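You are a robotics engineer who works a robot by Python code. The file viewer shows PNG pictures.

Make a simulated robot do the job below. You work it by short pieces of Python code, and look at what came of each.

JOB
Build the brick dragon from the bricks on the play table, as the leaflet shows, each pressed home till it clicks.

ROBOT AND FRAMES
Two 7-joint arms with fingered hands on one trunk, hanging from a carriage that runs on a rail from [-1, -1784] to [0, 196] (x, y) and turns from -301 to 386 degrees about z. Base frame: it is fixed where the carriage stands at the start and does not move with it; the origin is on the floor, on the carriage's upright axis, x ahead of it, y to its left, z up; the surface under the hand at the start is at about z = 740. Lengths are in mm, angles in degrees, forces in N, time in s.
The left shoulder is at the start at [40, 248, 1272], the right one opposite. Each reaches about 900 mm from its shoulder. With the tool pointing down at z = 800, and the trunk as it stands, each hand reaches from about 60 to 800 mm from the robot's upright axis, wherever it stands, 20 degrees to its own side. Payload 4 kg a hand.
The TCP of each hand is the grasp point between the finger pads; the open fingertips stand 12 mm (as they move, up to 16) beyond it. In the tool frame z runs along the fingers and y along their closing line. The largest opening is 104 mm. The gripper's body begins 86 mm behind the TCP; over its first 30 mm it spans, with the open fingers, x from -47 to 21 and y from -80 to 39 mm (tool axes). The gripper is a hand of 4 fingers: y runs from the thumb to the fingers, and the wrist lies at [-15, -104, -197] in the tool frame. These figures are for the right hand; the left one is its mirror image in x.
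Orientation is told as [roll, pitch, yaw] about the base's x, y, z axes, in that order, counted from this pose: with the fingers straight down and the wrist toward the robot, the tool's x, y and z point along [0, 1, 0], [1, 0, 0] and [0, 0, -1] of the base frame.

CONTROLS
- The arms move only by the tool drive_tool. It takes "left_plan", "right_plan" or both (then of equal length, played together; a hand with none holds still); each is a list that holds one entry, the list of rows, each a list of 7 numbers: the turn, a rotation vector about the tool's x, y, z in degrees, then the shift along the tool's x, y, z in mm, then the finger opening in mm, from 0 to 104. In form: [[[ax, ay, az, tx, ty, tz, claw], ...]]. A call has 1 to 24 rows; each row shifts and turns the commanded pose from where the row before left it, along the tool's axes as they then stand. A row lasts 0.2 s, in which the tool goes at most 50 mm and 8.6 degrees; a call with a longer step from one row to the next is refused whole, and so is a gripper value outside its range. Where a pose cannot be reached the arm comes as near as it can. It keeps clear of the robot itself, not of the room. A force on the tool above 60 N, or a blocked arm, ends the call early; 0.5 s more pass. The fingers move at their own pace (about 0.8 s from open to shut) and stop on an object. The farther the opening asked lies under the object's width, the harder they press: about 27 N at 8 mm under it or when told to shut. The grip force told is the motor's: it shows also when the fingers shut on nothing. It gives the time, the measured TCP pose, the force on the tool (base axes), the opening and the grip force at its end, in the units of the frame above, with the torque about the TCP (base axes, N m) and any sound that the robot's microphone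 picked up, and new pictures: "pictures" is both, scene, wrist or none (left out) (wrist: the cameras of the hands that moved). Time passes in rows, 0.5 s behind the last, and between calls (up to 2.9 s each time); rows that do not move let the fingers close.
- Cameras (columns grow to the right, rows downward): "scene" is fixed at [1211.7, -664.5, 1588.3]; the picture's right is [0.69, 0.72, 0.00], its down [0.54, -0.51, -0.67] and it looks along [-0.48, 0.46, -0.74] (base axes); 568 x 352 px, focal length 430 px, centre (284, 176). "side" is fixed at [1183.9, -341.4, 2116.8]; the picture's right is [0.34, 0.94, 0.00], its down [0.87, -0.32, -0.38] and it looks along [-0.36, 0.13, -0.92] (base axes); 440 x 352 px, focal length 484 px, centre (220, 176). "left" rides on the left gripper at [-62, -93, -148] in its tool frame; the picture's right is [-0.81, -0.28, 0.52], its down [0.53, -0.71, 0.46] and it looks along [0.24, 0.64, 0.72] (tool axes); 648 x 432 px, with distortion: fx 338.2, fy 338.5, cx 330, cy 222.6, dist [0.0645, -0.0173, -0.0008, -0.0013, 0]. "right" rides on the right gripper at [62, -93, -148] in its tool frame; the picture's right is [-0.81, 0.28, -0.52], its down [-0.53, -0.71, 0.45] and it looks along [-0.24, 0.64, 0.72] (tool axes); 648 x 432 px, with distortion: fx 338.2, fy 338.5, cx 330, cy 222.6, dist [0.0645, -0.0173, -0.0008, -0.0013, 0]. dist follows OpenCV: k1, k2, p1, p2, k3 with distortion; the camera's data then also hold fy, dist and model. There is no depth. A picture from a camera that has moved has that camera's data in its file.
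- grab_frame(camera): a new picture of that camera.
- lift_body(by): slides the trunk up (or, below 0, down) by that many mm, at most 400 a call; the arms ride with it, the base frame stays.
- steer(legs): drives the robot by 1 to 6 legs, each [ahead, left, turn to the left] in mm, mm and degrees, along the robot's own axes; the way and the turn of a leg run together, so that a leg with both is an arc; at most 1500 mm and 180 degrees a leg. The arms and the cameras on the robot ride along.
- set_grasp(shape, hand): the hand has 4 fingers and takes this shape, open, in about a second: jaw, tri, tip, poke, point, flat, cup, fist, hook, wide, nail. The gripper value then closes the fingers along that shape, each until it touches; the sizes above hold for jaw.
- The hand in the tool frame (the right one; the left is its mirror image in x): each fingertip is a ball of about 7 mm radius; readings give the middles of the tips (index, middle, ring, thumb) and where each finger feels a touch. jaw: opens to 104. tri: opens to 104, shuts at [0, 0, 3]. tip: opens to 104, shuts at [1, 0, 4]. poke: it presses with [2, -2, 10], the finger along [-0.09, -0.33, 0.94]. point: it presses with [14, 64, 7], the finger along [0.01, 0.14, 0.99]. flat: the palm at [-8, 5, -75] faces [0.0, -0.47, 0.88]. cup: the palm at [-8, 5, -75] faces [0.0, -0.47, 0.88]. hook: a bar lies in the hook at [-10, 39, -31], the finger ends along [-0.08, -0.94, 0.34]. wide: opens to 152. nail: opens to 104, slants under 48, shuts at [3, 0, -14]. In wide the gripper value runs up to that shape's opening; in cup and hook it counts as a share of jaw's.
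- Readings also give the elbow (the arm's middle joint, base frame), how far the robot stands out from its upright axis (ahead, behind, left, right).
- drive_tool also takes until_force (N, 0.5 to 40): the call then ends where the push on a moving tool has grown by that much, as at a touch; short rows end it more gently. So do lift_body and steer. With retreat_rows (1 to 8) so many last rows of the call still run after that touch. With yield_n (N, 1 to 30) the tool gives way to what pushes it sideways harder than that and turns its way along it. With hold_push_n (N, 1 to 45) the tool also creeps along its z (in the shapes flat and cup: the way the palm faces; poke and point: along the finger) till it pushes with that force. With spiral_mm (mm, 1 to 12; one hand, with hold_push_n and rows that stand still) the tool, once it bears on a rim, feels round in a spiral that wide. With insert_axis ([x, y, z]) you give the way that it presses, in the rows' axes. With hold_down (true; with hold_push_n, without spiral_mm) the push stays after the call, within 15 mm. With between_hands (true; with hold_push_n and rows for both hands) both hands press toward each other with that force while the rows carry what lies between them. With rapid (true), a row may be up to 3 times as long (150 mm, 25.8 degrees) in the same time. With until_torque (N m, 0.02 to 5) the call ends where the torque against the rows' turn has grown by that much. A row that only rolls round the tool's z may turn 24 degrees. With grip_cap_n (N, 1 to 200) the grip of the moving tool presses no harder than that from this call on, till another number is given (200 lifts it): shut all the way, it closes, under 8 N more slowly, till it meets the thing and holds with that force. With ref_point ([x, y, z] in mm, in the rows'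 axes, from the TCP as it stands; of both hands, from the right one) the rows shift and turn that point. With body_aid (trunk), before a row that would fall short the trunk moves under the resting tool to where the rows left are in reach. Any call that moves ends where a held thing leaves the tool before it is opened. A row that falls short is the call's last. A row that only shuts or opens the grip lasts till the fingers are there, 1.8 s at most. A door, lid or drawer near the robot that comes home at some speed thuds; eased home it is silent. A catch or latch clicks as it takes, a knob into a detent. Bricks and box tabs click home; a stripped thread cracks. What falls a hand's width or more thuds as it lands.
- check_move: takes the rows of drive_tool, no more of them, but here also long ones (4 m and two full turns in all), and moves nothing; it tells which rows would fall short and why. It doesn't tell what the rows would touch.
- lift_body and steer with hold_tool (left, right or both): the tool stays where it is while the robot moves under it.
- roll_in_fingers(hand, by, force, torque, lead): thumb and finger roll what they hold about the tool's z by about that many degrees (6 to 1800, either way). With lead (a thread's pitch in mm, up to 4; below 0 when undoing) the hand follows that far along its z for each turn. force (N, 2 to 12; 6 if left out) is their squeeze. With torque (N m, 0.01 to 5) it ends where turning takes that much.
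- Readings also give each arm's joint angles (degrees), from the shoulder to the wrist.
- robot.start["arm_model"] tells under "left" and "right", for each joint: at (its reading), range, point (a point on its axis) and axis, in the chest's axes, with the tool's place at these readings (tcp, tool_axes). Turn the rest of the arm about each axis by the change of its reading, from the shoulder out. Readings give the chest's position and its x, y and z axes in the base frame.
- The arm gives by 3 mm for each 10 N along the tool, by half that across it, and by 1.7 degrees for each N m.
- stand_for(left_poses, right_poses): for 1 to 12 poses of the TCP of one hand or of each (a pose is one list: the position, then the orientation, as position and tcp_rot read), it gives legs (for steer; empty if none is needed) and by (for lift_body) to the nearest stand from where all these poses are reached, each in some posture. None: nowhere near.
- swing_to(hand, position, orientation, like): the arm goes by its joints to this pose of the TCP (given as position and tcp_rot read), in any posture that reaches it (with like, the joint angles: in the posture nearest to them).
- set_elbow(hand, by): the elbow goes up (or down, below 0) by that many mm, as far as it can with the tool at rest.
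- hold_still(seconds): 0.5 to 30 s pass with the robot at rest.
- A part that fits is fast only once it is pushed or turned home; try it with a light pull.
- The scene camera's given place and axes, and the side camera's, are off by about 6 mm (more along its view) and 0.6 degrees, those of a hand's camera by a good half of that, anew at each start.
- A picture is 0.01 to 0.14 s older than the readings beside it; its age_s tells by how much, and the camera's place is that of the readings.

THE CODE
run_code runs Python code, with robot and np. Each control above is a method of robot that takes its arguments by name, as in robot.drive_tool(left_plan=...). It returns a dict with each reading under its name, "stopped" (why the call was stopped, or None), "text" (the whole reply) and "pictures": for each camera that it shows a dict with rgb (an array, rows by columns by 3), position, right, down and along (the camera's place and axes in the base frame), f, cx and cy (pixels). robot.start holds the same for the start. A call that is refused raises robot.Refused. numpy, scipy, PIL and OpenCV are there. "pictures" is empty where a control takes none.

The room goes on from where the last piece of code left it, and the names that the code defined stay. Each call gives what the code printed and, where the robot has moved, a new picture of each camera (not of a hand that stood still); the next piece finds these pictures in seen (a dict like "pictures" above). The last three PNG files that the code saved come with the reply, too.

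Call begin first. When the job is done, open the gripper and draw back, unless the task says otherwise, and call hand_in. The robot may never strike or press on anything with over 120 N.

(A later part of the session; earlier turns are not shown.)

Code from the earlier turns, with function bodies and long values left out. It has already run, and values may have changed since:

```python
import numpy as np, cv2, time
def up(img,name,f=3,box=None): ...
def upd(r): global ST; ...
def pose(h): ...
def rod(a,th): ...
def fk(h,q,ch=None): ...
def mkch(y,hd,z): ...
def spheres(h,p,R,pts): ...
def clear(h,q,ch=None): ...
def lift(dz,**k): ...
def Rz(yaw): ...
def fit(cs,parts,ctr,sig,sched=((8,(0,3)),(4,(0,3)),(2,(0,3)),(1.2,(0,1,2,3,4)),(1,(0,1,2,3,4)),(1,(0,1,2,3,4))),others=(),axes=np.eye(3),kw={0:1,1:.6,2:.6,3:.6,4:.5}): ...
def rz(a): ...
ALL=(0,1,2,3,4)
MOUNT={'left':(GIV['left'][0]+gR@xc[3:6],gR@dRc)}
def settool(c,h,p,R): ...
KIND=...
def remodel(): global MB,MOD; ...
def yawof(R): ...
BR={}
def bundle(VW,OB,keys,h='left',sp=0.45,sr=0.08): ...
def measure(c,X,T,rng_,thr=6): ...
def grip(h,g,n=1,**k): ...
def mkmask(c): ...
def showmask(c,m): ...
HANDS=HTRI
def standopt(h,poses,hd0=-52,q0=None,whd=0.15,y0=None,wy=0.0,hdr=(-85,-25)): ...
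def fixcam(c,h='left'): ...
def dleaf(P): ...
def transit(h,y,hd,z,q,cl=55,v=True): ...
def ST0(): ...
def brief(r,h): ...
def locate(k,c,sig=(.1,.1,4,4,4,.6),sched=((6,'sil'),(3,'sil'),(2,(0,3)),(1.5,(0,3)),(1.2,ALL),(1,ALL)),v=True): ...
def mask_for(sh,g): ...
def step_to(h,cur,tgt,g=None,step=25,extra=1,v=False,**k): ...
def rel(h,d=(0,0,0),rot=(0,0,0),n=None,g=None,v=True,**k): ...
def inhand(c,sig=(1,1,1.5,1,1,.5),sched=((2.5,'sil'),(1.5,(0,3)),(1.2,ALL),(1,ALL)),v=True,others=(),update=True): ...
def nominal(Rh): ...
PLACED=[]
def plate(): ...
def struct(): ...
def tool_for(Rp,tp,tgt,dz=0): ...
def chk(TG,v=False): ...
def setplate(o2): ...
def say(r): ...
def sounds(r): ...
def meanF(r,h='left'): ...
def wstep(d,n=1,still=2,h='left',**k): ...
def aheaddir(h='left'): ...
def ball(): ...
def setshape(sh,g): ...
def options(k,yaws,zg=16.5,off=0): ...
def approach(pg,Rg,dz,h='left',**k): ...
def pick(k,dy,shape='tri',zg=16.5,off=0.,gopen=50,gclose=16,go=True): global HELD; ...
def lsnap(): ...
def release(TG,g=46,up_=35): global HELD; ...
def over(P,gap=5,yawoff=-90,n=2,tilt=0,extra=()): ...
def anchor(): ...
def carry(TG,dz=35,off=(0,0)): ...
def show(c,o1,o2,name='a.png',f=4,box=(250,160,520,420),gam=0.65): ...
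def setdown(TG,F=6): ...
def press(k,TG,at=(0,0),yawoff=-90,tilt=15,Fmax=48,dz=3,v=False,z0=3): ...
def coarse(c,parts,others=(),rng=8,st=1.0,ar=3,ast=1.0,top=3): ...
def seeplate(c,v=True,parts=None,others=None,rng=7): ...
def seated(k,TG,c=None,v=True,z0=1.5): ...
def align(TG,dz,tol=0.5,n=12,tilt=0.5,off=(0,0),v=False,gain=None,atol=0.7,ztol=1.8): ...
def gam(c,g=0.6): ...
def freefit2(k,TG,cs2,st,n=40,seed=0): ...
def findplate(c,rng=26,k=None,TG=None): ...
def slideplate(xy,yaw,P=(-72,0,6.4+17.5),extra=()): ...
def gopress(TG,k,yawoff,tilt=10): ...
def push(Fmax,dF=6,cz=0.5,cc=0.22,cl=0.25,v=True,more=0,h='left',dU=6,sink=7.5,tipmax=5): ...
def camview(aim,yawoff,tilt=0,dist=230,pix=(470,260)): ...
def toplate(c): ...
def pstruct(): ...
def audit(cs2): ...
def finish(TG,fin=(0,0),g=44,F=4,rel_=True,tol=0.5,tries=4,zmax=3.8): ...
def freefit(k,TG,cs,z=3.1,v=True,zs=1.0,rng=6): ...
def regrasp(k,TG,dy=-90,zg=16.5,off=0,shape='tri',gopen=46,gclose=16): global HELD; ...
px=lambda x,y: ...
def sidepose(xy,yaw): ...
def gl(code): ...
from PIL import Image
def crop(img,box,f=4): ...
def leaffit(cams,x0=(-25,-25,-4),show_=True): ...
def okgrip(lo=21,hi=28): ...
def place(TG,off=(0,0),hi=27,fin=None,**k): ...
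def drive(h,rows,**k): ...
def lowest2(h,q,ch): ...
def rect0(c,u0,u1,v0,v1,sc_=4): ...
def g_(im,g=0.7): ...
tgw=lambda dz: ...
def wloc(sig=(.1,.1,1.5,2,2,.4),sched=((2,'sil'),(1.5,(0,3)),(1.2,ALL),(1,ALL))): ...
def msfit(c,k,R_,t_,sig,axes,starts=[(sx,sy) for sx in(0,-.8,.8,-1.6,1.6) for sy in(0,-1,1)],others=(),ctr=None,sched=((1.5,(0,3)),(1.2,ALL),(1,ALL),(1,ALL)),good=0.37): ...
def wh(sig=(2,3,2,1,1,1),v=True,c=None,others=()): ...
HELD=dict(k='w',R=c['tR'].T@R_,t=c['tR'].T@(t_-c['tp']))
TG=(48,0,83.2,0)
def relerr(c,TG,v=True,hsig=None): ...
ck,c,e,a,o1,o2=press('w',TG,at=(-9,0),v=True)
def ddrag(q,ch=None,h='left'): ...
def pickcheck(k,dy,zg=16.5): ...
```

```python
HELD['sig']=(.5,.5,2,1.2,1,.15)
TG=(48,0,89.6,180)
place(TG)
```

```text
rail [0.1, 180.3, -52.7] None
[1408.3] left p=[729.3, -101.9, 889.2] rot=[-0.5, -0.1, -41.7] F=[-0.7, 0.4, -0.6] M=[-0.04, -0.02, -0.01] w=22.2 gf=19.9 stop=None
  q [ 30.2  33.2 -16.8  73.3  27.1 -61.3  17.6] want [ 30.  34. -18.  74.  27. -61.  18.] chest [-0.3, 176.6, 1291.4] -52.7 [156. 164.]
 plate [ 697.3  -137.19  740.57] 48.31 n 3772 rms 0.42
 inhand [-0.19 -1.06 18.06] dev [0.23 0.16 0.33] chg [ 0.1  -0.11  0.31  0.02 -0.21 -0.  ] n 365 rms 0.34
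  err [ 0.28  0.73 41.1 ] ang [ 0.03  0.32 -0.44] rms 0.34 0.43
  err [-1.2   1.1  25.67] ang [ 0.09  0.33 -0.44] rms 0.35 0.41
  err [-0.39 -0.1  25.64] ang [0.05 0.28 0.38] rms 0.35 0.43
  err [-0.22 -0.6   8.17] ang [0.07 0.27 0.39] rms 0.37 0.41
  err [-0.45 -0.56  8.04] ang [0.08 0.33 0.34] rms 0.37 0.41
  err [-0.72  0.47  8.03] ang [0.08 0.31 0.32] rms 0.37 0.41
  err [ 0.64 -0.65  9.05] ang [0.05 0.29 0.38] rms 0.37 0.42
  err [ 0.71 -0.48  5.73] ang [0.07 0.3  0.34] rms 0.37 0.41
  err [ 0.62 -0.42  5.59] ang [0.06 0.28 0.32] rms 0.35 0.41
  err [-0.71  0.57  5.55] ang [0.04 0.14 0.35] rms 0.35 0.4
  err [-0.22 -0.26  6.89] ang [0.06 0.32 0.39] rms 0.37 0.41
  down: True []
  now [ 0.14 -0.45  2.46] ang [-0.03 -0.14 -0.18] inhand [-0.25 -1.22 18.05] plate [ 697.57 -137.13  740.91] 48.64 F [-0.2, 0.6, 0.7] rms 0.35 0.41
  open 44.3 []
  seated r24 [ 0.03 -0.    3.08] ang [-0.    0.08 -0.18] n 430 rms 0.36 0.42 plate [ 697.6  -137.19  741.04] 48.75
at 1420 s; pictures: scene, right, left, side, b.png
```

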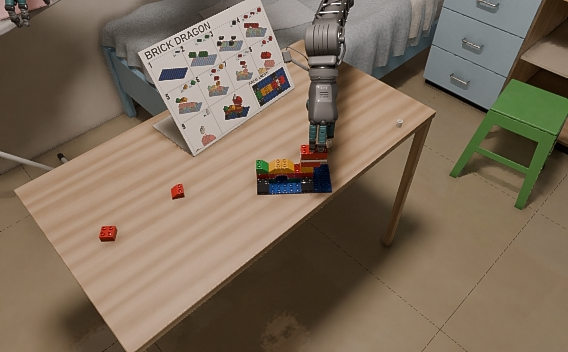

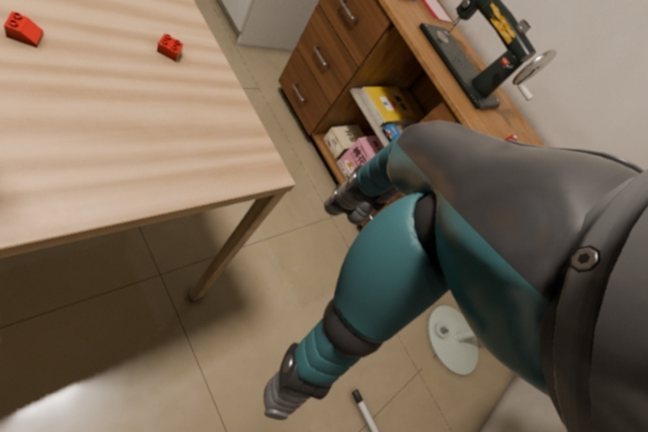

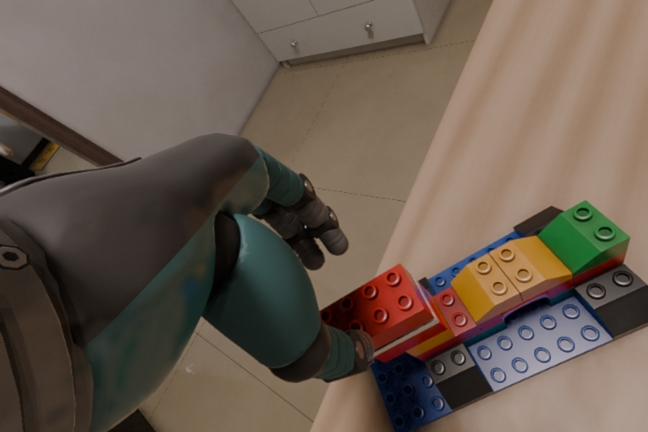

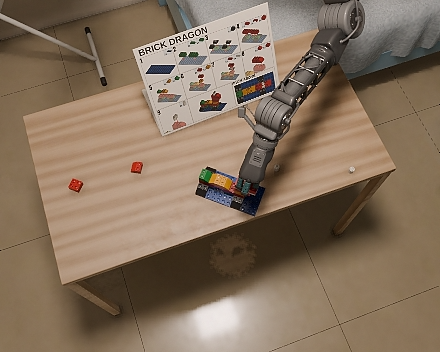

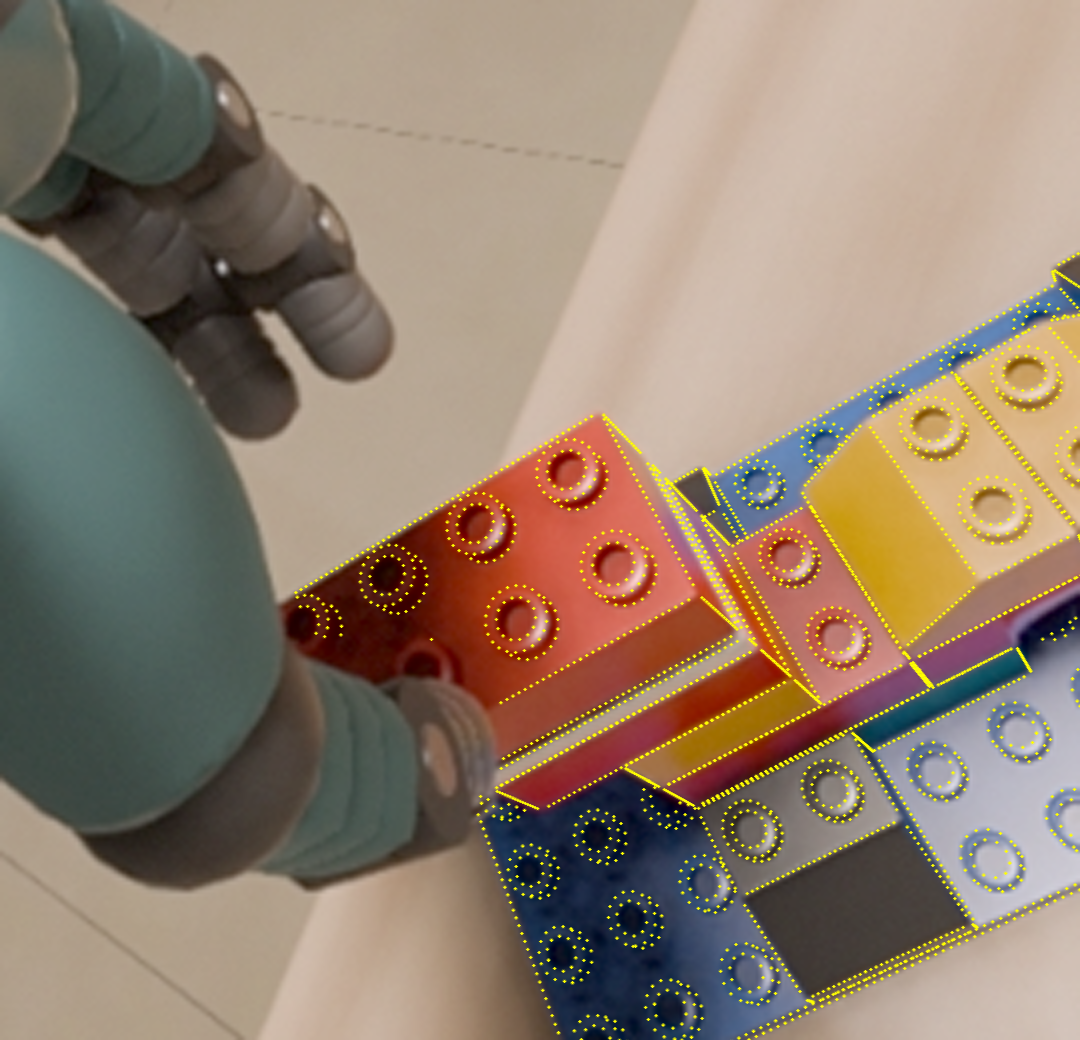

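```python
ck,c,e,a,o1,o2=press('r24',TG,at=(7.5,0),v=True,Fmax=52);print(ck);show(c,o1,o2,'b.png')
```

```text
ball [-0.21  0.17 11.36] rms 0.39 clear [155. 139.]
   F [-0.03 -0.04  2.49] moved [ 0.3 -0.1 -0.3] tip [-2.0, -0.1, 2.6] [] 
   F [ 0.25 -0.32  6.58] moved [-0.5  0.7 -0.5] tip [-2.0, -0.1, 2.6] [] 
   F [-0.13 -0.51  9.11] moved [-0.9  1.8 -0.2] tip [-2.5, 0.9, 2.3] [] 
   F [-0.39 -0.59 12.22] moved [-1.  -0.3 -0.5] tip [-2.4, 2.6, 4.0] [] 
   F [ 0.29 -0.86 15.47] moved [-1.  -0.2 -0.9] tip [-2.4, 2.6, 4.0] [] 
   F [ 0.83 -1.03 19.89] moved [ 0.8  0.5 -0.7] tip [-2.3, 2.3, 3.8] [] 
   F [ 1.77 -0.66 23.42] moved [ 0.8  0.6 -1.1] tip [-1.6, 0.5, 3.8] [] 
   F [ 2.42 -1.38 25.58] moved [ 0.2  0.6 -3.4] tip [-1.6, 0.5, 3.8] [] 
   F [ 0.89 -0.63 28.62] moved [ 0.5  0.6 -3.6] tip [-1.6, 0.5, 3.8] [] 
   F [ 1.37 -0.83 32.94] moved [ 0.4  0.8 -3.8] tip [-1.6, 0.5, 3.8] [] 
   F [ 1.25 -0.85 36.29] moved [ 3.   0.4 -2.9] tip [-2.0, -0.2, 3.4] [] 
   F [-0.03 -0.99 39.45] moved [-0.3  1.6 -2.8] tip [-2.5, 1.2, 2.8] [] 
   F [-0.01  0.84 42.87] moved [-0.5  2.4 -5.4] tip [-2.0, -0.4, 3.0] ['heard: click'] 
   F [-2.5   2.05 40.63] moved [-2.4  3.4 -4.9] tip [-1.9, 2.7, 2.3] [] 
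   F [-3.34  3.82 38.24] moved [-2.9  3.5 -4.8] tip [-2.7, 2.7, 4.0] [] 
   F [-1.51 -0.53 30.76] moved [-1.9  1.9 -4.1] tip [-0.8, 9.1, 4.6] ['heard: pop'] 
   F [ 1.33  0.07 26.37] moved [-1.2  4.2 -5.2] tip [-2.0, 1.4, 4.0] [] 
   F [ 1.29  0.85 24.39] moved [-0.9  3.9 -5.1] tip [-2.0, 1.4, 4.0] [] 
   F [-0.47  1.28 20.82] moved [-1.8  2.2 -3.8] tip [-1.7, 2.1, 3.3] [] 
   F [-1.22  1.27 17.8 ] moved [-1.8  2.2 -3.6] tip [-1.9, 3.0, 4.7] [] 
   F [-1.26  0.64 13.76] moved [-2.1  2.4 -3.4] tip [-1.9, 3.0, 4.7] [] 
   F [-1.77 -0.35  9.73] moved [-2.1  2.5 -3.3] tip [-1.9, 3.0, 4.7] [] 
   F [ 0.37 -1.09  4.01] moved [-0.8  2.3 -4.4] tip [-1.8, 1.8, 4.5] [] 
   F [-0.27  0.06  2.13] moved [-0.8  2.3 -4.2] tip [-1.8, 1.8, 4.5] [] 
   F [-0.24  0.08  0.96] moved [-0.9  2.4 -4.1] tip [-2.0, 3.6, 4.5] [] 
  push: peak [-0.01  0.84 42.87] moved [-0.5  2.4 -5.4] end [-0.9  2.4 -4.1] heard ['heard: click', 'heard: pop'] 
  seated r24 [ 0.   -0.02  1.  ] ang [ 0.98 -0.45  0.04] n 488 rms 0.39 0.46 plate [ 696.46 -137.52  740.99] 48.44
True
at 1447 s; pictures: scene, right, left, side, b.png
```

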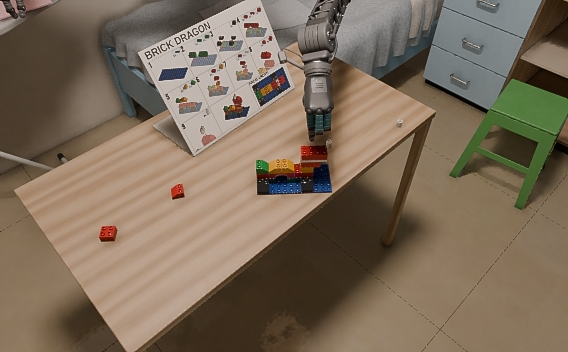

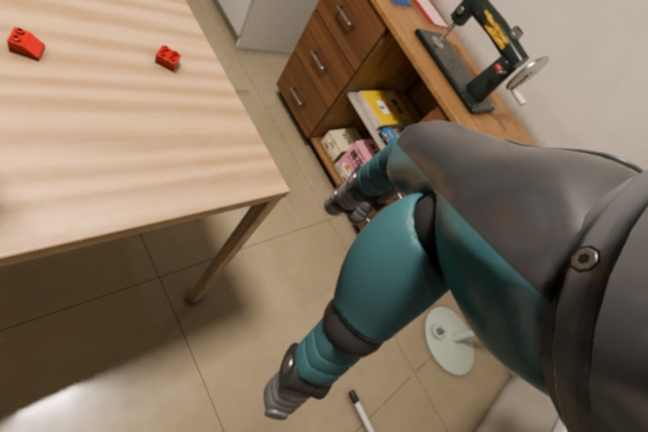

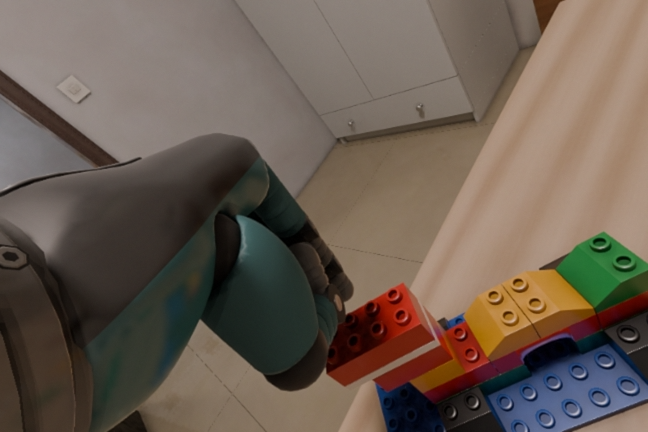

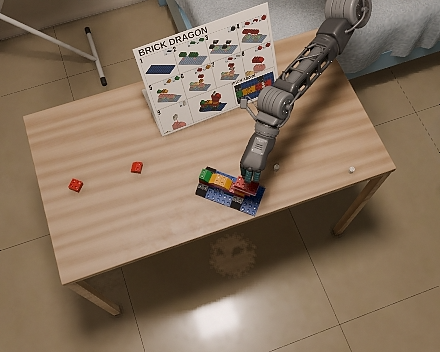

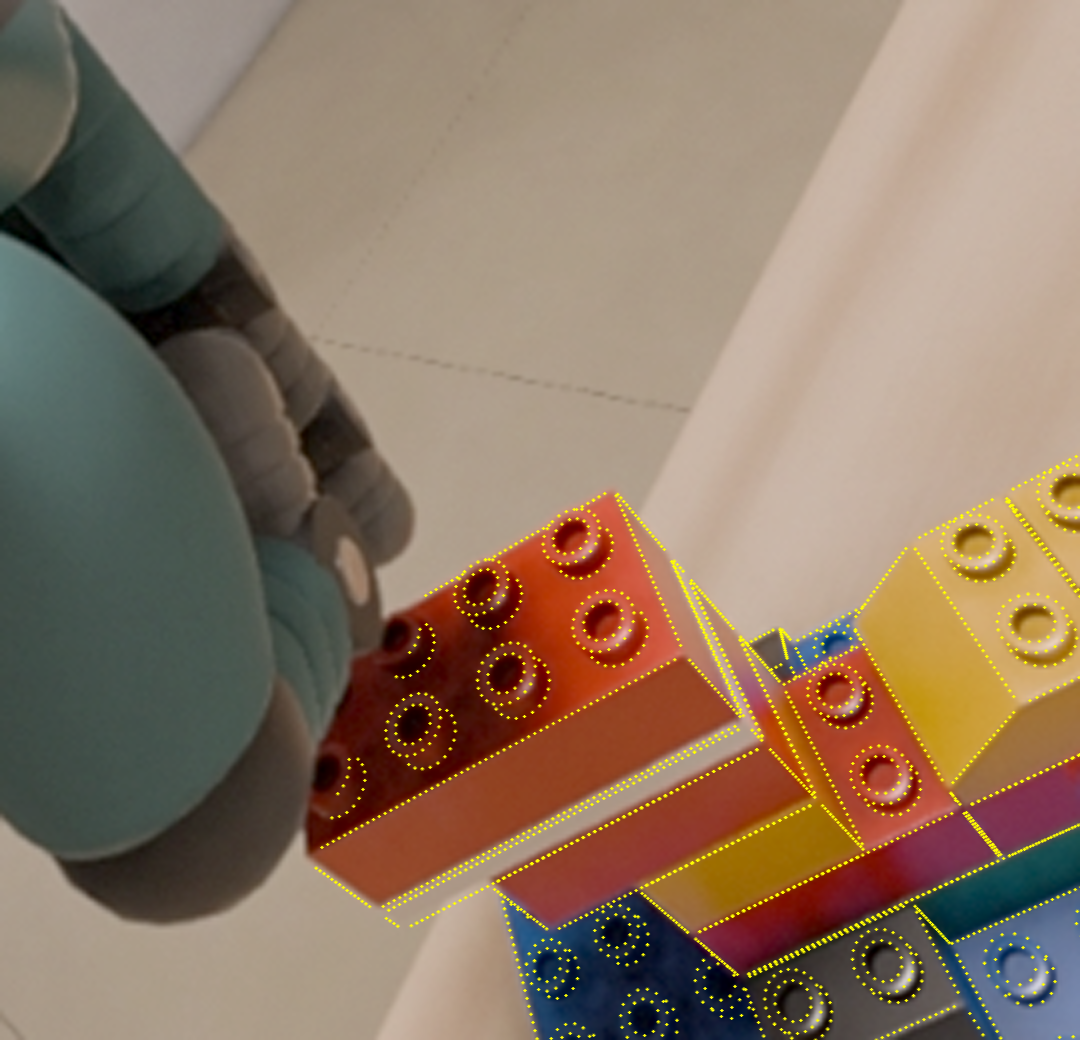

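```python
print([p_[0] for p_ in PLACED])
up(gam(c)['rgb'] if isinstance(gam(c),dict) else gam(c),'a.png',f=6,box=(320,270,560,432))
```

```text
['g24', 'g23', 'k4', 'k2', 'k3', 'k1', 'r23b', 'arch', 'r22b', 'ys2', 'ys1', 'gs', 'y22', 'r23a', 'w', 'r24']
at 1447 s; pictures: a.png
```

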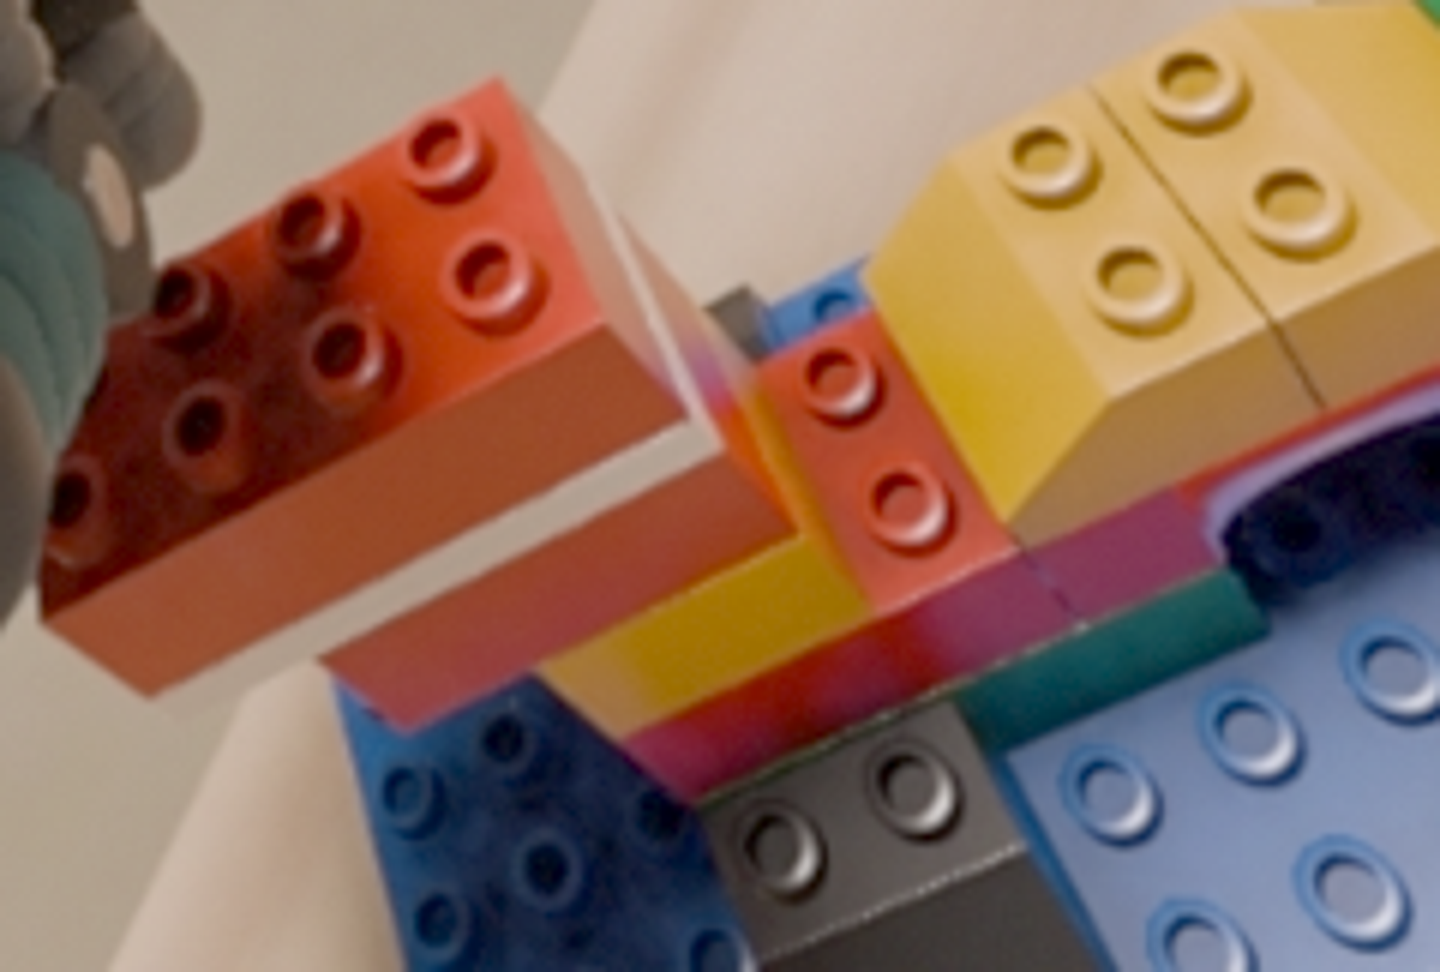

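```python
def toplate2(c,ref=('k1','k2','k3','k4','g23','r22b','gs','ys1','ys2','arch')):
    st=struct();pp=[st[0]]+[p_ for p_,q_ in zip(st[1:],PLACED) if q_[0] in ref];oth=[p_ for p_,q_ in zip(st[1:],PLACED) if q_[0] not in ref]
    o2=seeplate(c,v=False);_,R_,t_=o2['parts'][0]
    pp=[o2['parts'][0]]+[p_ for p_,q_ in zip(o2['parts'][1:],PLACED) if q_[0] in ref];oth=[p_ for p_,q_ in zip(o2['parts'][1:],PLACED) if q_[0] not in ref]
    o2=fit([c],pp,t_,(1,1,1,2,2,2),sched=((1.5,(0,3)),(1.2,ALL),(1,ALL),(1,ALL)),others=oth);_,R_,t_=o2['parts'][0]
    c2=dict(c);settool(c2,'left',R_.T@(c['tp']-t_),R_.T@c['tR']);c2['rms']=o2['rms'];print('  view rms',round(o2['rms'],2),'plate',t_,round(yawof(R_),1));return c2
AUD=[toplate2(c)]
for yo,tl in((-90,35),(-60,35),(-120,35),(-90,45)):
    pt,Rt=camview((25,0,50),yo,tilt=tl,dist=215,pix=(470,280))
    y,hd,z,qs,cc=standopt('left',[(pt,Rt)],hd0=-52);ch_=mkch(y,hd,z)
    print(yo,tl,pt,round(cc,1),qs[0].round(),round(y),round(hd),round(z),np.round(clear('left',qs[0],ch_)),round(ddrag(qs[0],ch_)))
```

```text
view rms 0.43 plate [ 696.44 -137.46  740.91] 48.6
-90 35 [736.98 -59.47 837.65] 3.0 [ 14.  35. -24.  75. -30. -18.  74.] 185 -49 1295 [153.  87.] -9
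-60 35 [704.1  -55.45 837.65] 1.3 [ 16.  30. -36.  72. -44. -59. 101.] 185 -54 1347 [106.  87.] -6
-120 35 [763.45 -79.39 837.65] 7.2 [  9.  28.  19.  62.  96. -47. -85.] 82 -53 1290 [84. 87.] 8
-90 45 [731.13 -54.28 833.21] 4.4 [ 13.  44. -38.  73. -74. -29. 129.] 185 -52 1302 [148.  73.] -8
at 1447 s; pictures: none, as the robot has not moved
```

```python
def viewsearch(aim,yos,tls=(10,20,30),pixs=((450,150),(470,200),(500,250)),ds=(220,250),zmin=800,dmin=28):
    out=[];Rp,tp=plate();A_=tp+Rp@np.array(aim,float)
    for yo in yos:
        best=None
        for tl in tls:
            for px_ in pixs:
                for d_ in ds:
                    pt,Rt=camview(aim,yo,tilt=tl,dist=d_,pix=px_)
                    if pt[2]<zmin:continue
                    H=HANDS.copy();H[:,0]*=-1;H[:3,1]*=0.3;S=H[:,:3]@Rt.T+pt;L=(S-tp)@Rp;dd=999
                    for k_,Rk,tk in PLACED:
                        hx=np.abs(Rk@[KIND[k_][1]*8,KIND[k_][2]*8,0]);dd=min(dd,(np.linalg.norm(np.maximum(np.abs(L-[tk[0],tk[1],0])-[hx[0],hx[1],tk[2]+MOD[k_]['h']+5],0),axis=1)-H[:,3]).min())
                    cp=pt+Rt@MOUNT['left'][0];el=np.degrees(np.arcsin((cp-A_)[2]/d_))
                    if dd>dmin+8:
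                        sc_=el+0.25*(d_-220)
                        if best is None or sc_<best[0]:best=(sc_,tl,px_,d_,el,pt,Rt,dd)
        if best:
            pt,Rt=best[5],best[6];y,hd,z,qs,cc=standopt('left',[(pt,Rt)],hd0=-52);ch_=mkch(y,hd,z);cp=Rp.T@(pt+Rt@MOUNT['left'][0]-tp)
            print(yo,best[1:5],'tcp',pt,'cam',cp,'cost',round(cc,1),qs[0].round(),round(y),round(hd),round(z),np.round(clear('left',qs[0],ch_)),round(ddrag(qs[0],ch_)));out.append((yo,y,hd,z,qs[0],cc,ddrag(qs[0],ch_)))
    return out
VS=viewsearch((25,0,45),(-120,-90,-60,-30,30,60,90))
```

```text
-60 (30, (470, 200), 250, np.float64(27.496761786593417)) tcp [664.32 -17.3  816.79] cam [-58.95 205.26 160.42] cost 1.4 [ 10.  30. -36.  72. -44. -57. 105.] 185 -54 1387 [84. 71.] 48
-30 (30, (470, 200), 220, np.float64(27.496761786593417)) tcp [646.25 -50.33 802.94] cam [-129.29  119.49  146.57] cost 1.0 [-17.  39. -26.  70. -43. -67. 135.] -190 -53 1459 [53. 58.] 44
30 (20, (500, 250), 250, np.float64(46.1378431199906)) tcp [ 620.56 -137.03  856.56] cam [-136.76  -61.99  225.25] cost 1.3 [-23.  44.  -5.  67.   3. -84. 137.] -483 -52 1484 [153. 120.] 32
60 (10, (500, 250), 250, np.float64(55.98471290285577)) tcp [ 638.   -168.64  861.81] cam [ -67.14 -105.21  252.22] cost 4.1 [-24.  54.   1.  63.  36. -90. 145.] -521 -54 1443 [202. 134.] 34
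90 (30, (500, 250), 250, np.float64(36.24377578916398)) tcp [ 691.37 -215.81  849.17] cam [  -2.2  -199.78  192.81] cost 63.3 [-18.  78. -78.  33. 139. -95. 144.] -448 -85 1290 [235. 104.] 45
at 1447 s; pictures: none, as the robot has not moved
```

```python
ZFREE=905
yo,y,hd,z,q_,cc,dd=VS[0]
transit('left',y,hd,z,q_)
cA=lsnap();AUD.append(toplate2(cA));audit(AUD)
up(g_(cA['rgb'],0.65),'a.png',f=5,box=(340,90,648,340))
```

```text
[1454.4] left p=[664.6, -16.9, 816.0] rot=[-0.2, -30.0, -11.5] F=[-0.2, -0.1, 0.2] M=[0.01, -0.03, 0.02] w=0.2 gf=0.0 stop=None
  q [  9.   30.5 -36.1  72.7 -44.4 -56.9 105.3] want [  9.  30. -36.  72. -44. -57. 105.] chest [0.5, 176.1, 1385.3] -52.7 [85. 71.]
  view rms 0.38 plate [ 696.87 -137.94  741.1 ] 48.6
  g24   shift [0.05 0.37 0.79] lean [ 0.1  -0.18  0.34] n 210 rms 0.33
  g23   shift [ 0.   -0.08 -0.32] lean [0.51 0.38 0.11] n 49 rms 0.36
  k4    shift [ 0.05 -0.04  0.12] lean [ 0.88 -0.33  0.06] n 31 rms 0.31
  k2    shift [-0.24 -0.07  0.58] lean [-1.37  0.24 -0.27] n 486 rms 0.44
  k3    shift [ 0.24 -0.12  0.12] lean [ 1.06  0.54 -0.01] n 31 rms 0.22
  k1    shift [-0.1   0.2  -1.01] lean [ 0.97 -1.02 -0.02] n 106 rms 0.37
  r23b  shift [ 0.   -0.25  0.27] lean [ 0.57  0.   -0.86] n 380 rms 0.36
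  arch  shift [-0.27 -0.14  0.37] lean [-0.46 -0.46  0.15] n 210 rms 0.31
  r22b  shift [-0.29 -0.07  0.34] lean [-0.23 -0.59  0.1 ] n 47 rms 0.2
  ys2   shift [ 0.05 -0.1  -0.  ] lean [-0.25  0.46 -0.24] n 527 rms 0.31
  ys1   shift [ 0.02 -0.14 -0.15] lean [-0.14 -0.52  0.24] n 480 rms 0.31
  gs    shift [0.77 0.78 0.95] lean [ 0.16 -1.23 -0.06] n 259 rms 0.35
  y22   shift [ 0.05 -0.33  0.39] lean [ 0.8  -0.03  0.3 ] n 212 rms 0.24
  r23a  shift [ 0.14 -0.61  0.55] lean [0.9  0.33 0.22] n 248 rms 0.28
  w     shift [ 0.19 -0.89  0.39] lean [ 0.99  0.01 -0.14] n 195 rms 0.22
  r24   shift [ 0.19 -1.    0.09] lean [ 0.88  0.02 -0.2 ] n 1100 rms 0.41
at 1454 s; pictures: scene, right, left, side, a.png
```

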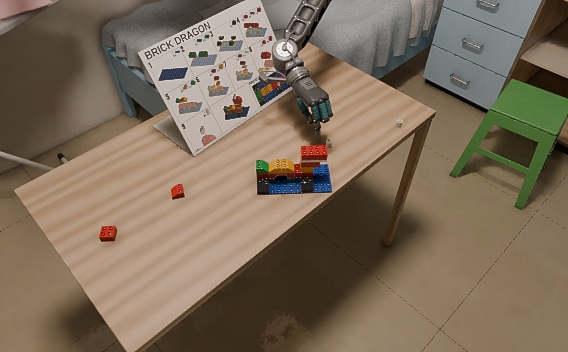

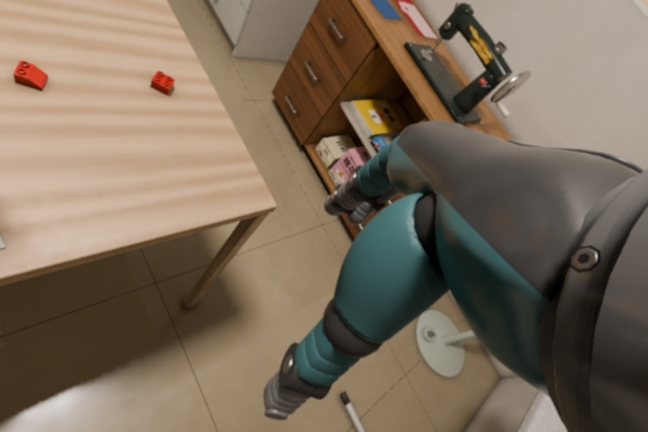

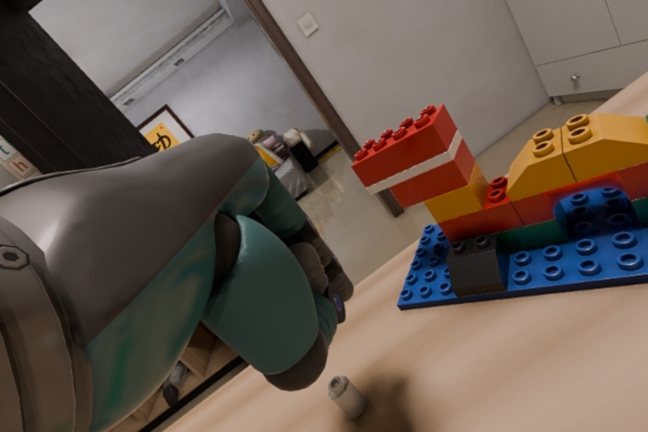

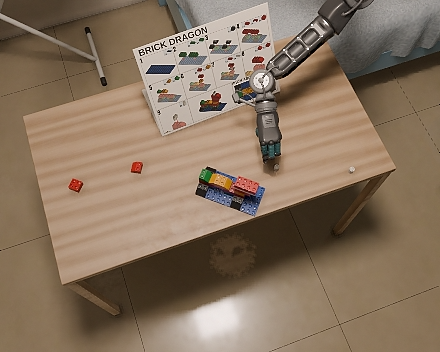

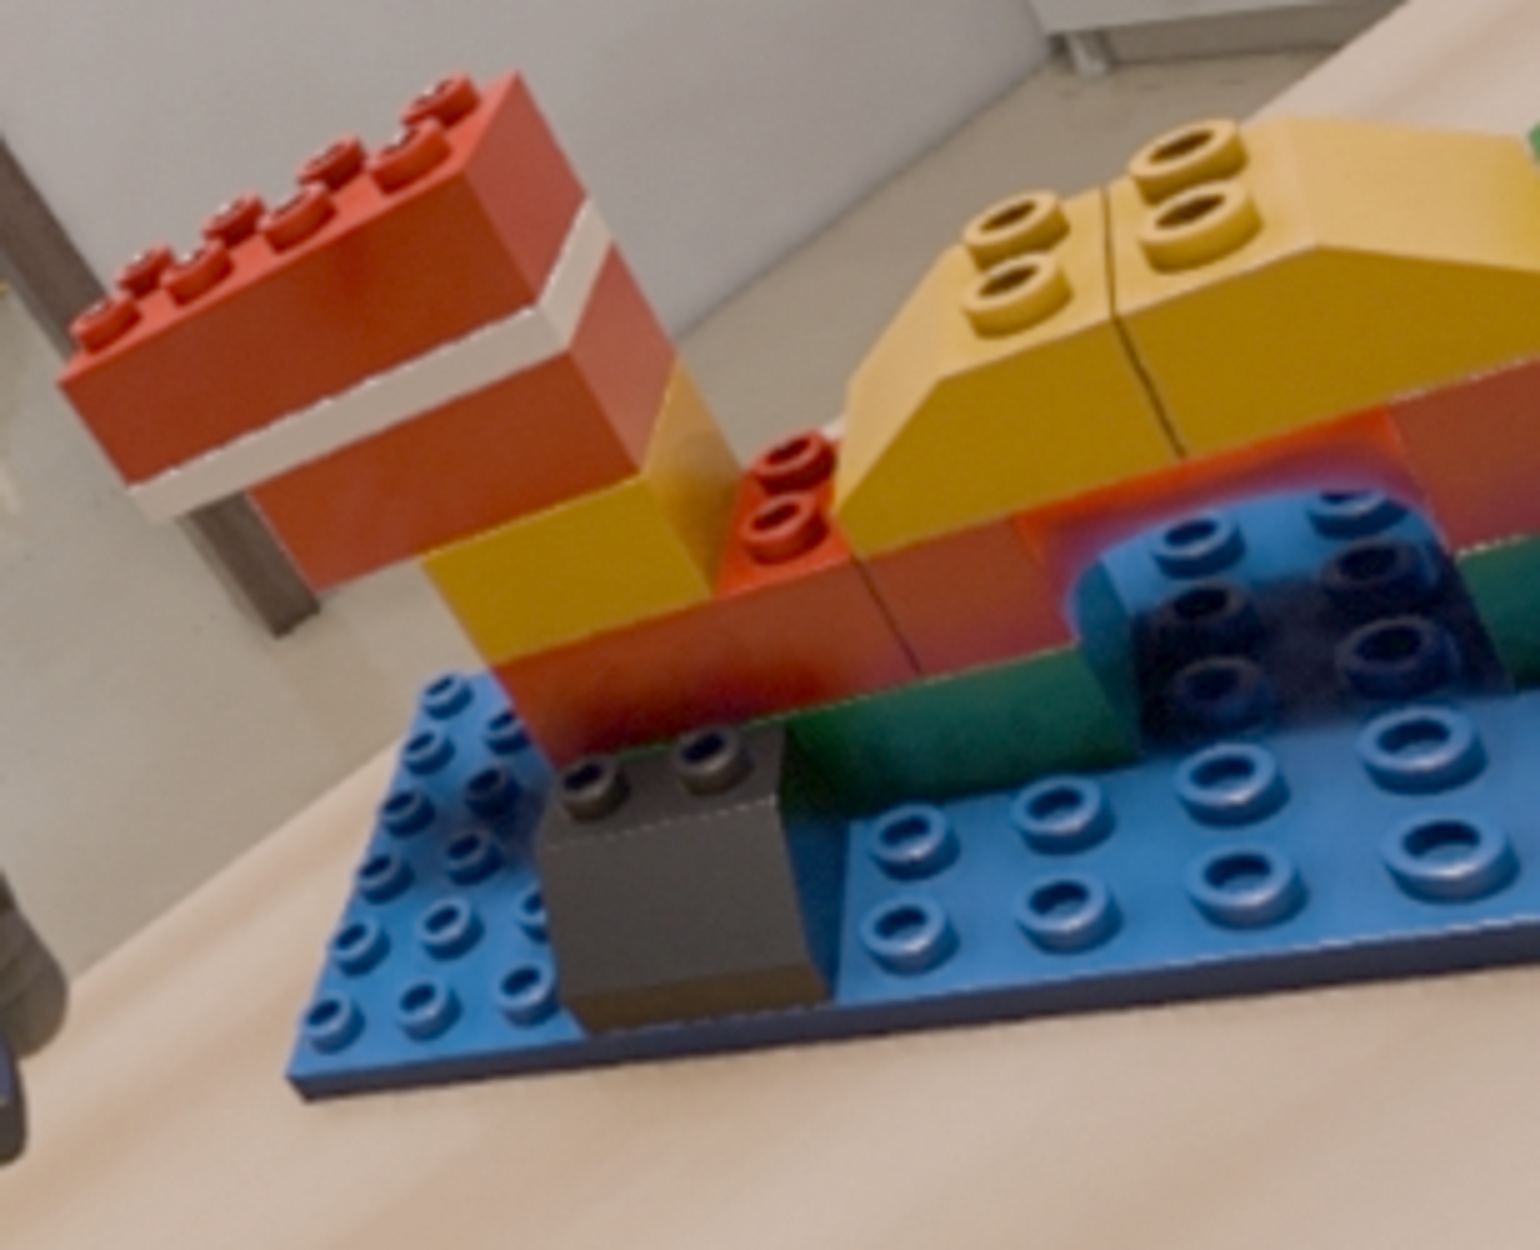

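```python
def push2(Fmax,rho=(0,0),dF=4,cz=0.5,cc=0.2,v=True,h='left',dU=5,sink=7.5,tipmax=5,tol=1.5,more=0):
    """rho: wanted side force on the WORK per newton down, in plate axes"""
    Rp,_=plate();rh=-(Rp@[rho[0],rho[1],0])[:2]
    u,_=aheaddir(h);r=wstep((0,0,0));F=meanF(r);p0=pose(h)[0];heard=[];Fp=F;tip0=np.array(r[h+'_fingertips'][0]);why='';touched=False;top=0;tot=0.;st={'n':0,'max':0}
    def one(dFz,comp=1.):
        err=F[:2]-rh*max(F[2],0);ne=np.linalg.norm(err);st['max']=max(st['max'],ne)
        if ne>tol and F[2]>3 and st['n']<3:
            st['n']+=1;d=np.r_[err*min(0.45,1.3/ne),0];tag='side'
        else:
            st['n']=0;tag='down' if dFz>0 else 'up'
            d=np.array([0,0,-cz*dFz])-u*cc*dFz*comp*(1 if F[2]>4 else 0.4);d[:2]+=(0.25*err-0.45*rh*dFz)*(1 if F[2]>2 else 0)
            if F[2]<1.5 and dFz>0:d[:2]=0;d[2]=-1.5
        r=wstep(d,n=1);sn=sounds(r);heard.extend(sn);Fn=meanF(r)
        if v:print('  ',tag,'F(plate)',(Rp.T@-Fn*[1,1,-1]).round(1),'moved',(Rp.T@(pose(h)[0]-p0)).round(1),'tip',r[h+'_fingertips'][0],sn,r['stopped'] or '')
        return r,d,sn,tag
    clicked=False
    for i in range(45):
        r,d,sn,tag=one(min(dF,max(Fmax-F[2],1)));tot+=d[2];F=meanF(r)
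        if not touched and F[2]>1.5:touched=True;p0=pose(h)[0]
        if F[2]>Fp[2]:Fp=F
        if any('pop' in x for x in sn):why='pop';break
        if any('click' in x for x in sn):clicked=True
        if clicked:
            if more<=0:break
            more-=1
        mv=pose(h)[0]-p0
        if np.linalg.norm(np.array(r[h+'_fingertips'][0])-tip0)>tipmax:why='finger deflects';break
        if r['stopped'] or tot<-45 or np.linalg.norm(mv[:2])>7 or -mv[2]>sink:why='moved/stop';break
        if F[2]>Fmax-1.5 and tag=='down':
            top+=1
            if top>=2:why='at max';break
    first=True
    for i in range(30):
        if F[2]<1.5:break
        r,d,sn,tag=one(-min(dU,F[2]+1),comp=0.4 if first else 1.);F=meanF(r)
        if tag=='up':first=False
    print('  push: peak',Fp,'worst side error',round(st['max'],1),'heard',heard,why)
    return heard
def pressat(P,rho=(0,0),Fmax=34,tilt=15,yawoff=-90,extra=(),**k):
    setshape('poke',0)
    over(np.array(P,float),tilt=tilt,n=3,yawoff=yawoff,extra=list(extra))
    r=upd(robot.lift_body(by=-16.,until_force=3));assert r['stopped'],'no touch'
    hd_=push2(Fmax,rho,**k);lift(28);return hd_
Rp,tp=plate()
approach(tp+Rp@np.array([32,0,120.]),Rz(yawof(Rp)-90)@rod([1,0,0],np.radians(-15)),30)
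heard=pressat((32,0,108.8+2),rho=(0,0.06),Fmax=32)
c=lsnap();AUD2=[toplate2(c)];audit(AUD2)
```

```text
[1461.5] left p=[718.7, -114.6, 892.3] rot=[0.1, -14.9, -41.6] F=[0.3, -0.2, 0.4] M=[0.0, 0.01, 0.01] w=0.2 gf=0.1 stop=None
  q [ 20.5  34.2 -19.5  79.2  13.6 -43.1  31.3] want [ 21.  35. -21.  79.  14. -43.  33.] chest [1.1, 175.9, 1325.6] -52.7 [173. 161.]
  ball [ 0.2   0.21 11.64] rms 0.48 clear [166. 136.]
   down F(plate) [-0.2  1.4  2.9] moved [-1.  -0.8 -1.8] tip [-3.0, -4.4, 1.7] [] 
   down F(plate) [-1.2  0.8  5.7] moved [-0.3  0.4  0.5] tip [-4.3, -6.4, 0.3] ['heard: click'] 
   up F(plate) [0.2 0.5 2.3] moved [-0.5  0.4  0.2] tip [-3.7, -7.0, 0.2] [] 
   up F(plate) [ 0.3 -0.6  0.9] moved [ 1.5 -0.3  1.3] tip [-3.6, -3.5, 2.2] [] 
  push: peak [1.38 0.39 5.72] worst side error 1.3 heard ['heard: click'] 
  view rms 0.43 plate [ 696.18 -135.31  741.34] 48.6
  g24   shift [-0.28 -0.05  0.15] lean [ 0.23 -0.7  -0.03] n 47 rms 0.26
  g23   shift [ 0.05  0.09 -0.17] lean [ 0.03 -1.12 -0.31] n 51 rms 0.47
  k4    shift [ 0.1  -0.05  0.18] lean [ 1.03 -0.55 -0.05] n 35 rms 0.31
  k2    shift [ 0.18  0.38 -1.  ] lean [1.4  0.47 0.11] n 128 rms 0.4
  k3    shift [ 0.18 -0.07  0.07] lean [-0.34  1.18 -0.15] n 35 rms 0.3
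  k1    shift [-0.17  0.33 -0.81] lean [ 1.26 -0.72  0.16] n 153 rms 0.37
  r23b  shift [ 0.02 -0.14 -0.25] lean [ 0.29  0.02 -0.26] n 149 rms 0.32
  arch  shift [ 0.18 -0.39 -0.57] lean [ 0.09 -0.62  0.1 ] n 56 rms 0.24
  r22b  shift [-0.21 -0.33 -0.02] lean [ 0.66 -0.44  0.5 ] n 25 rms 0.14
  ys2   shift [ 0.14 -0.66 -1.04] lean [-0.2   0.09  0.07] n 261 rms 0.26
  ys1   shift [-0.1  -0.72 -1.07] lean [-0.38 -0.61  0.13] n 271 rms 0.3
  gs    shift [0.61 0.74 0.87] lean [ 0.27 -0.95 -0.14] n 287 rms 0.34
  y22   shift [ 0.02 -0.35 -0.13] lean [ 0.12 -0.1   0.14] n 104 rms 0.23
  r23a  shift [ 0.08 -0.44 -0.04] lean [ 0.72 -0.02  0.03] n 130 rms 0.24
  w     shift [-0.01 -0.23  0.58] lean [-0.01  0.04 -0.29] n 119 rms 0.22
  r24   shift [ 0.03 -0.52 -0.23] lean [ 0.23 -0.25 -0.24] n 330 rms 0.26
at 1472 s; pictures: scene, right, left, side
```

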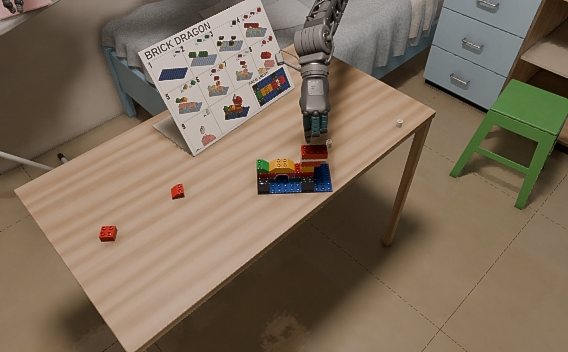

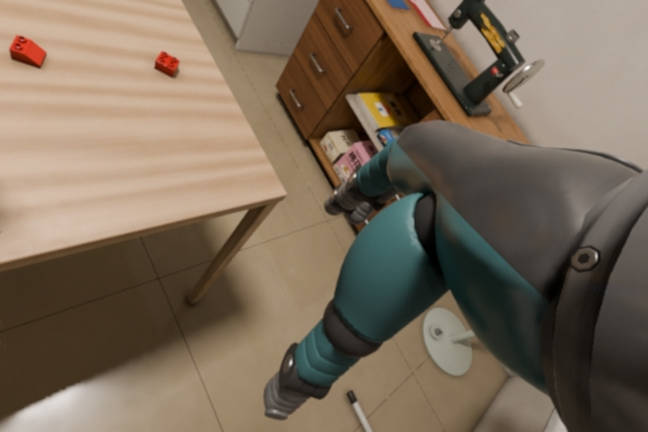

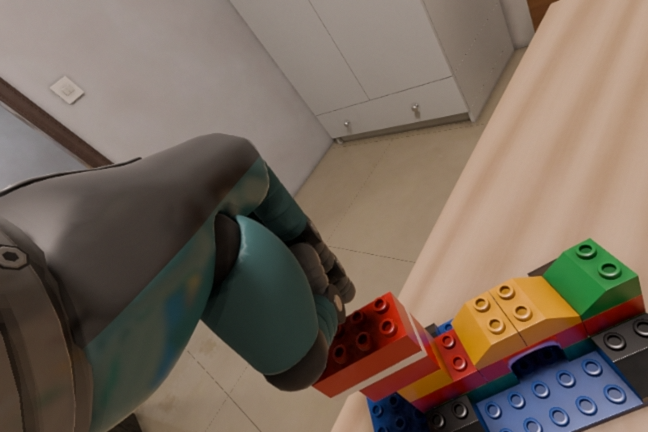

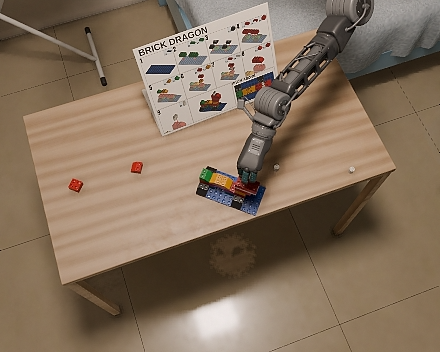

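```python
yo,y,hd,z,q_,cc,dd=VS[0]
transit('left',y,hd,z,q_)
cB=lsnap();AUD2.append(toplate2(cB));audit(AUD2)
Image.fromarray(np.hstack([crop(g_(cA['rgb'],0.65),(340,90,560,320),4),crop(g_(cB['rgb'],0.65),(340,90,560,320),4)])).save('a.png')
```

```text
[1479.2] left p=[664.8, -16.4, 817.7] rot=[0.1, -30.1, -11.5] F=[0.5, 1.1, -0.1] M=[-0.01, 0.01, 0.02] w=0.2 gf=0.2 stop=None
  q [  9.   30.5 -36.2  72.5 -44.6 -57.  105.4] want [  9.  30. -36.  72. -44. -57. 105.] chest [0.3, 177.6, 1388.6] -52.7 [86. 73.]
  view rms 0.38 plate [ 696.61 -135.34  741.04] 48.7
  g24   shift [0.15 0.14 0.41] lean [ 0.53 -0.7   0.31] n 194 rms 0.34
  g23   shift [0.03 0.39 0.2 ] lean [-0.64 -1.57 -1.01] n 79 rms 0.42
  k4    shift [ 0.1  -0.05  0.18] lean [ 1.03 -0.55 -0.05] n 35 rms 0.31
  k2    shift [-0.23  0.65  0.42] lean [0.86 0.32 0.24] n 413 rms 0.42
  k3    shift [ 0.18 -0.07  0.07] lean [-0.34  1.18 -0.15] n 35 rms 0.3
  k1    shift [-0.17  0.33 -0.81] lean [ 1.26 -0.72  0.16] n 153 rms 0.37
  r23b  shift [ 0.09 -0.29  0.1 ] lean [-0.09 -0.3  -0.72] n 355 rms 0.36
  arch  shift [-0.14 -0.18  0.39] lean [-0.54 -0.44  0.11] n 210 rms 0.29
  r22b  shift [-0.21 -0.33 -0.02] lean [ 0.66 -0.44  0.5 ] n 25 rms 0.14
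  ys2   shift [ 0.08 -0.1  -0.04] lean [-0.2   0.36 -0.14] n 528 rms 0.3
  ys1   shift [ 0.03 -0.14 -0.15] lean [-0.2  -0.64  0.29] n 493 rms 0.32
  gs    shift [0.26 0.22 0.12] lean [ 0.01 -0.58 -0.18] n 293 rms 0.37
  y22   shift [-0.1  -0.17  0.24] lean [0.67 0.65 0.1 ] n 270 rms 0.23
  r23a  shift [ 0.06 -0.3   0.31] lean [ 0.58 -0.18  0.17] n 308 rms 0.23
  w     shift [ 0.04 -0.3   0.4 ] lean [ 0.18 -0.07 -0.25] n 249 rms 0.21
  r24   shift [-0.04 -0.34  0.13] lean [ 0.12 -0.24 -0.21] n 1014 rms 0.38
at 1479 s; pictures: scene, right, left, side, a.png
```

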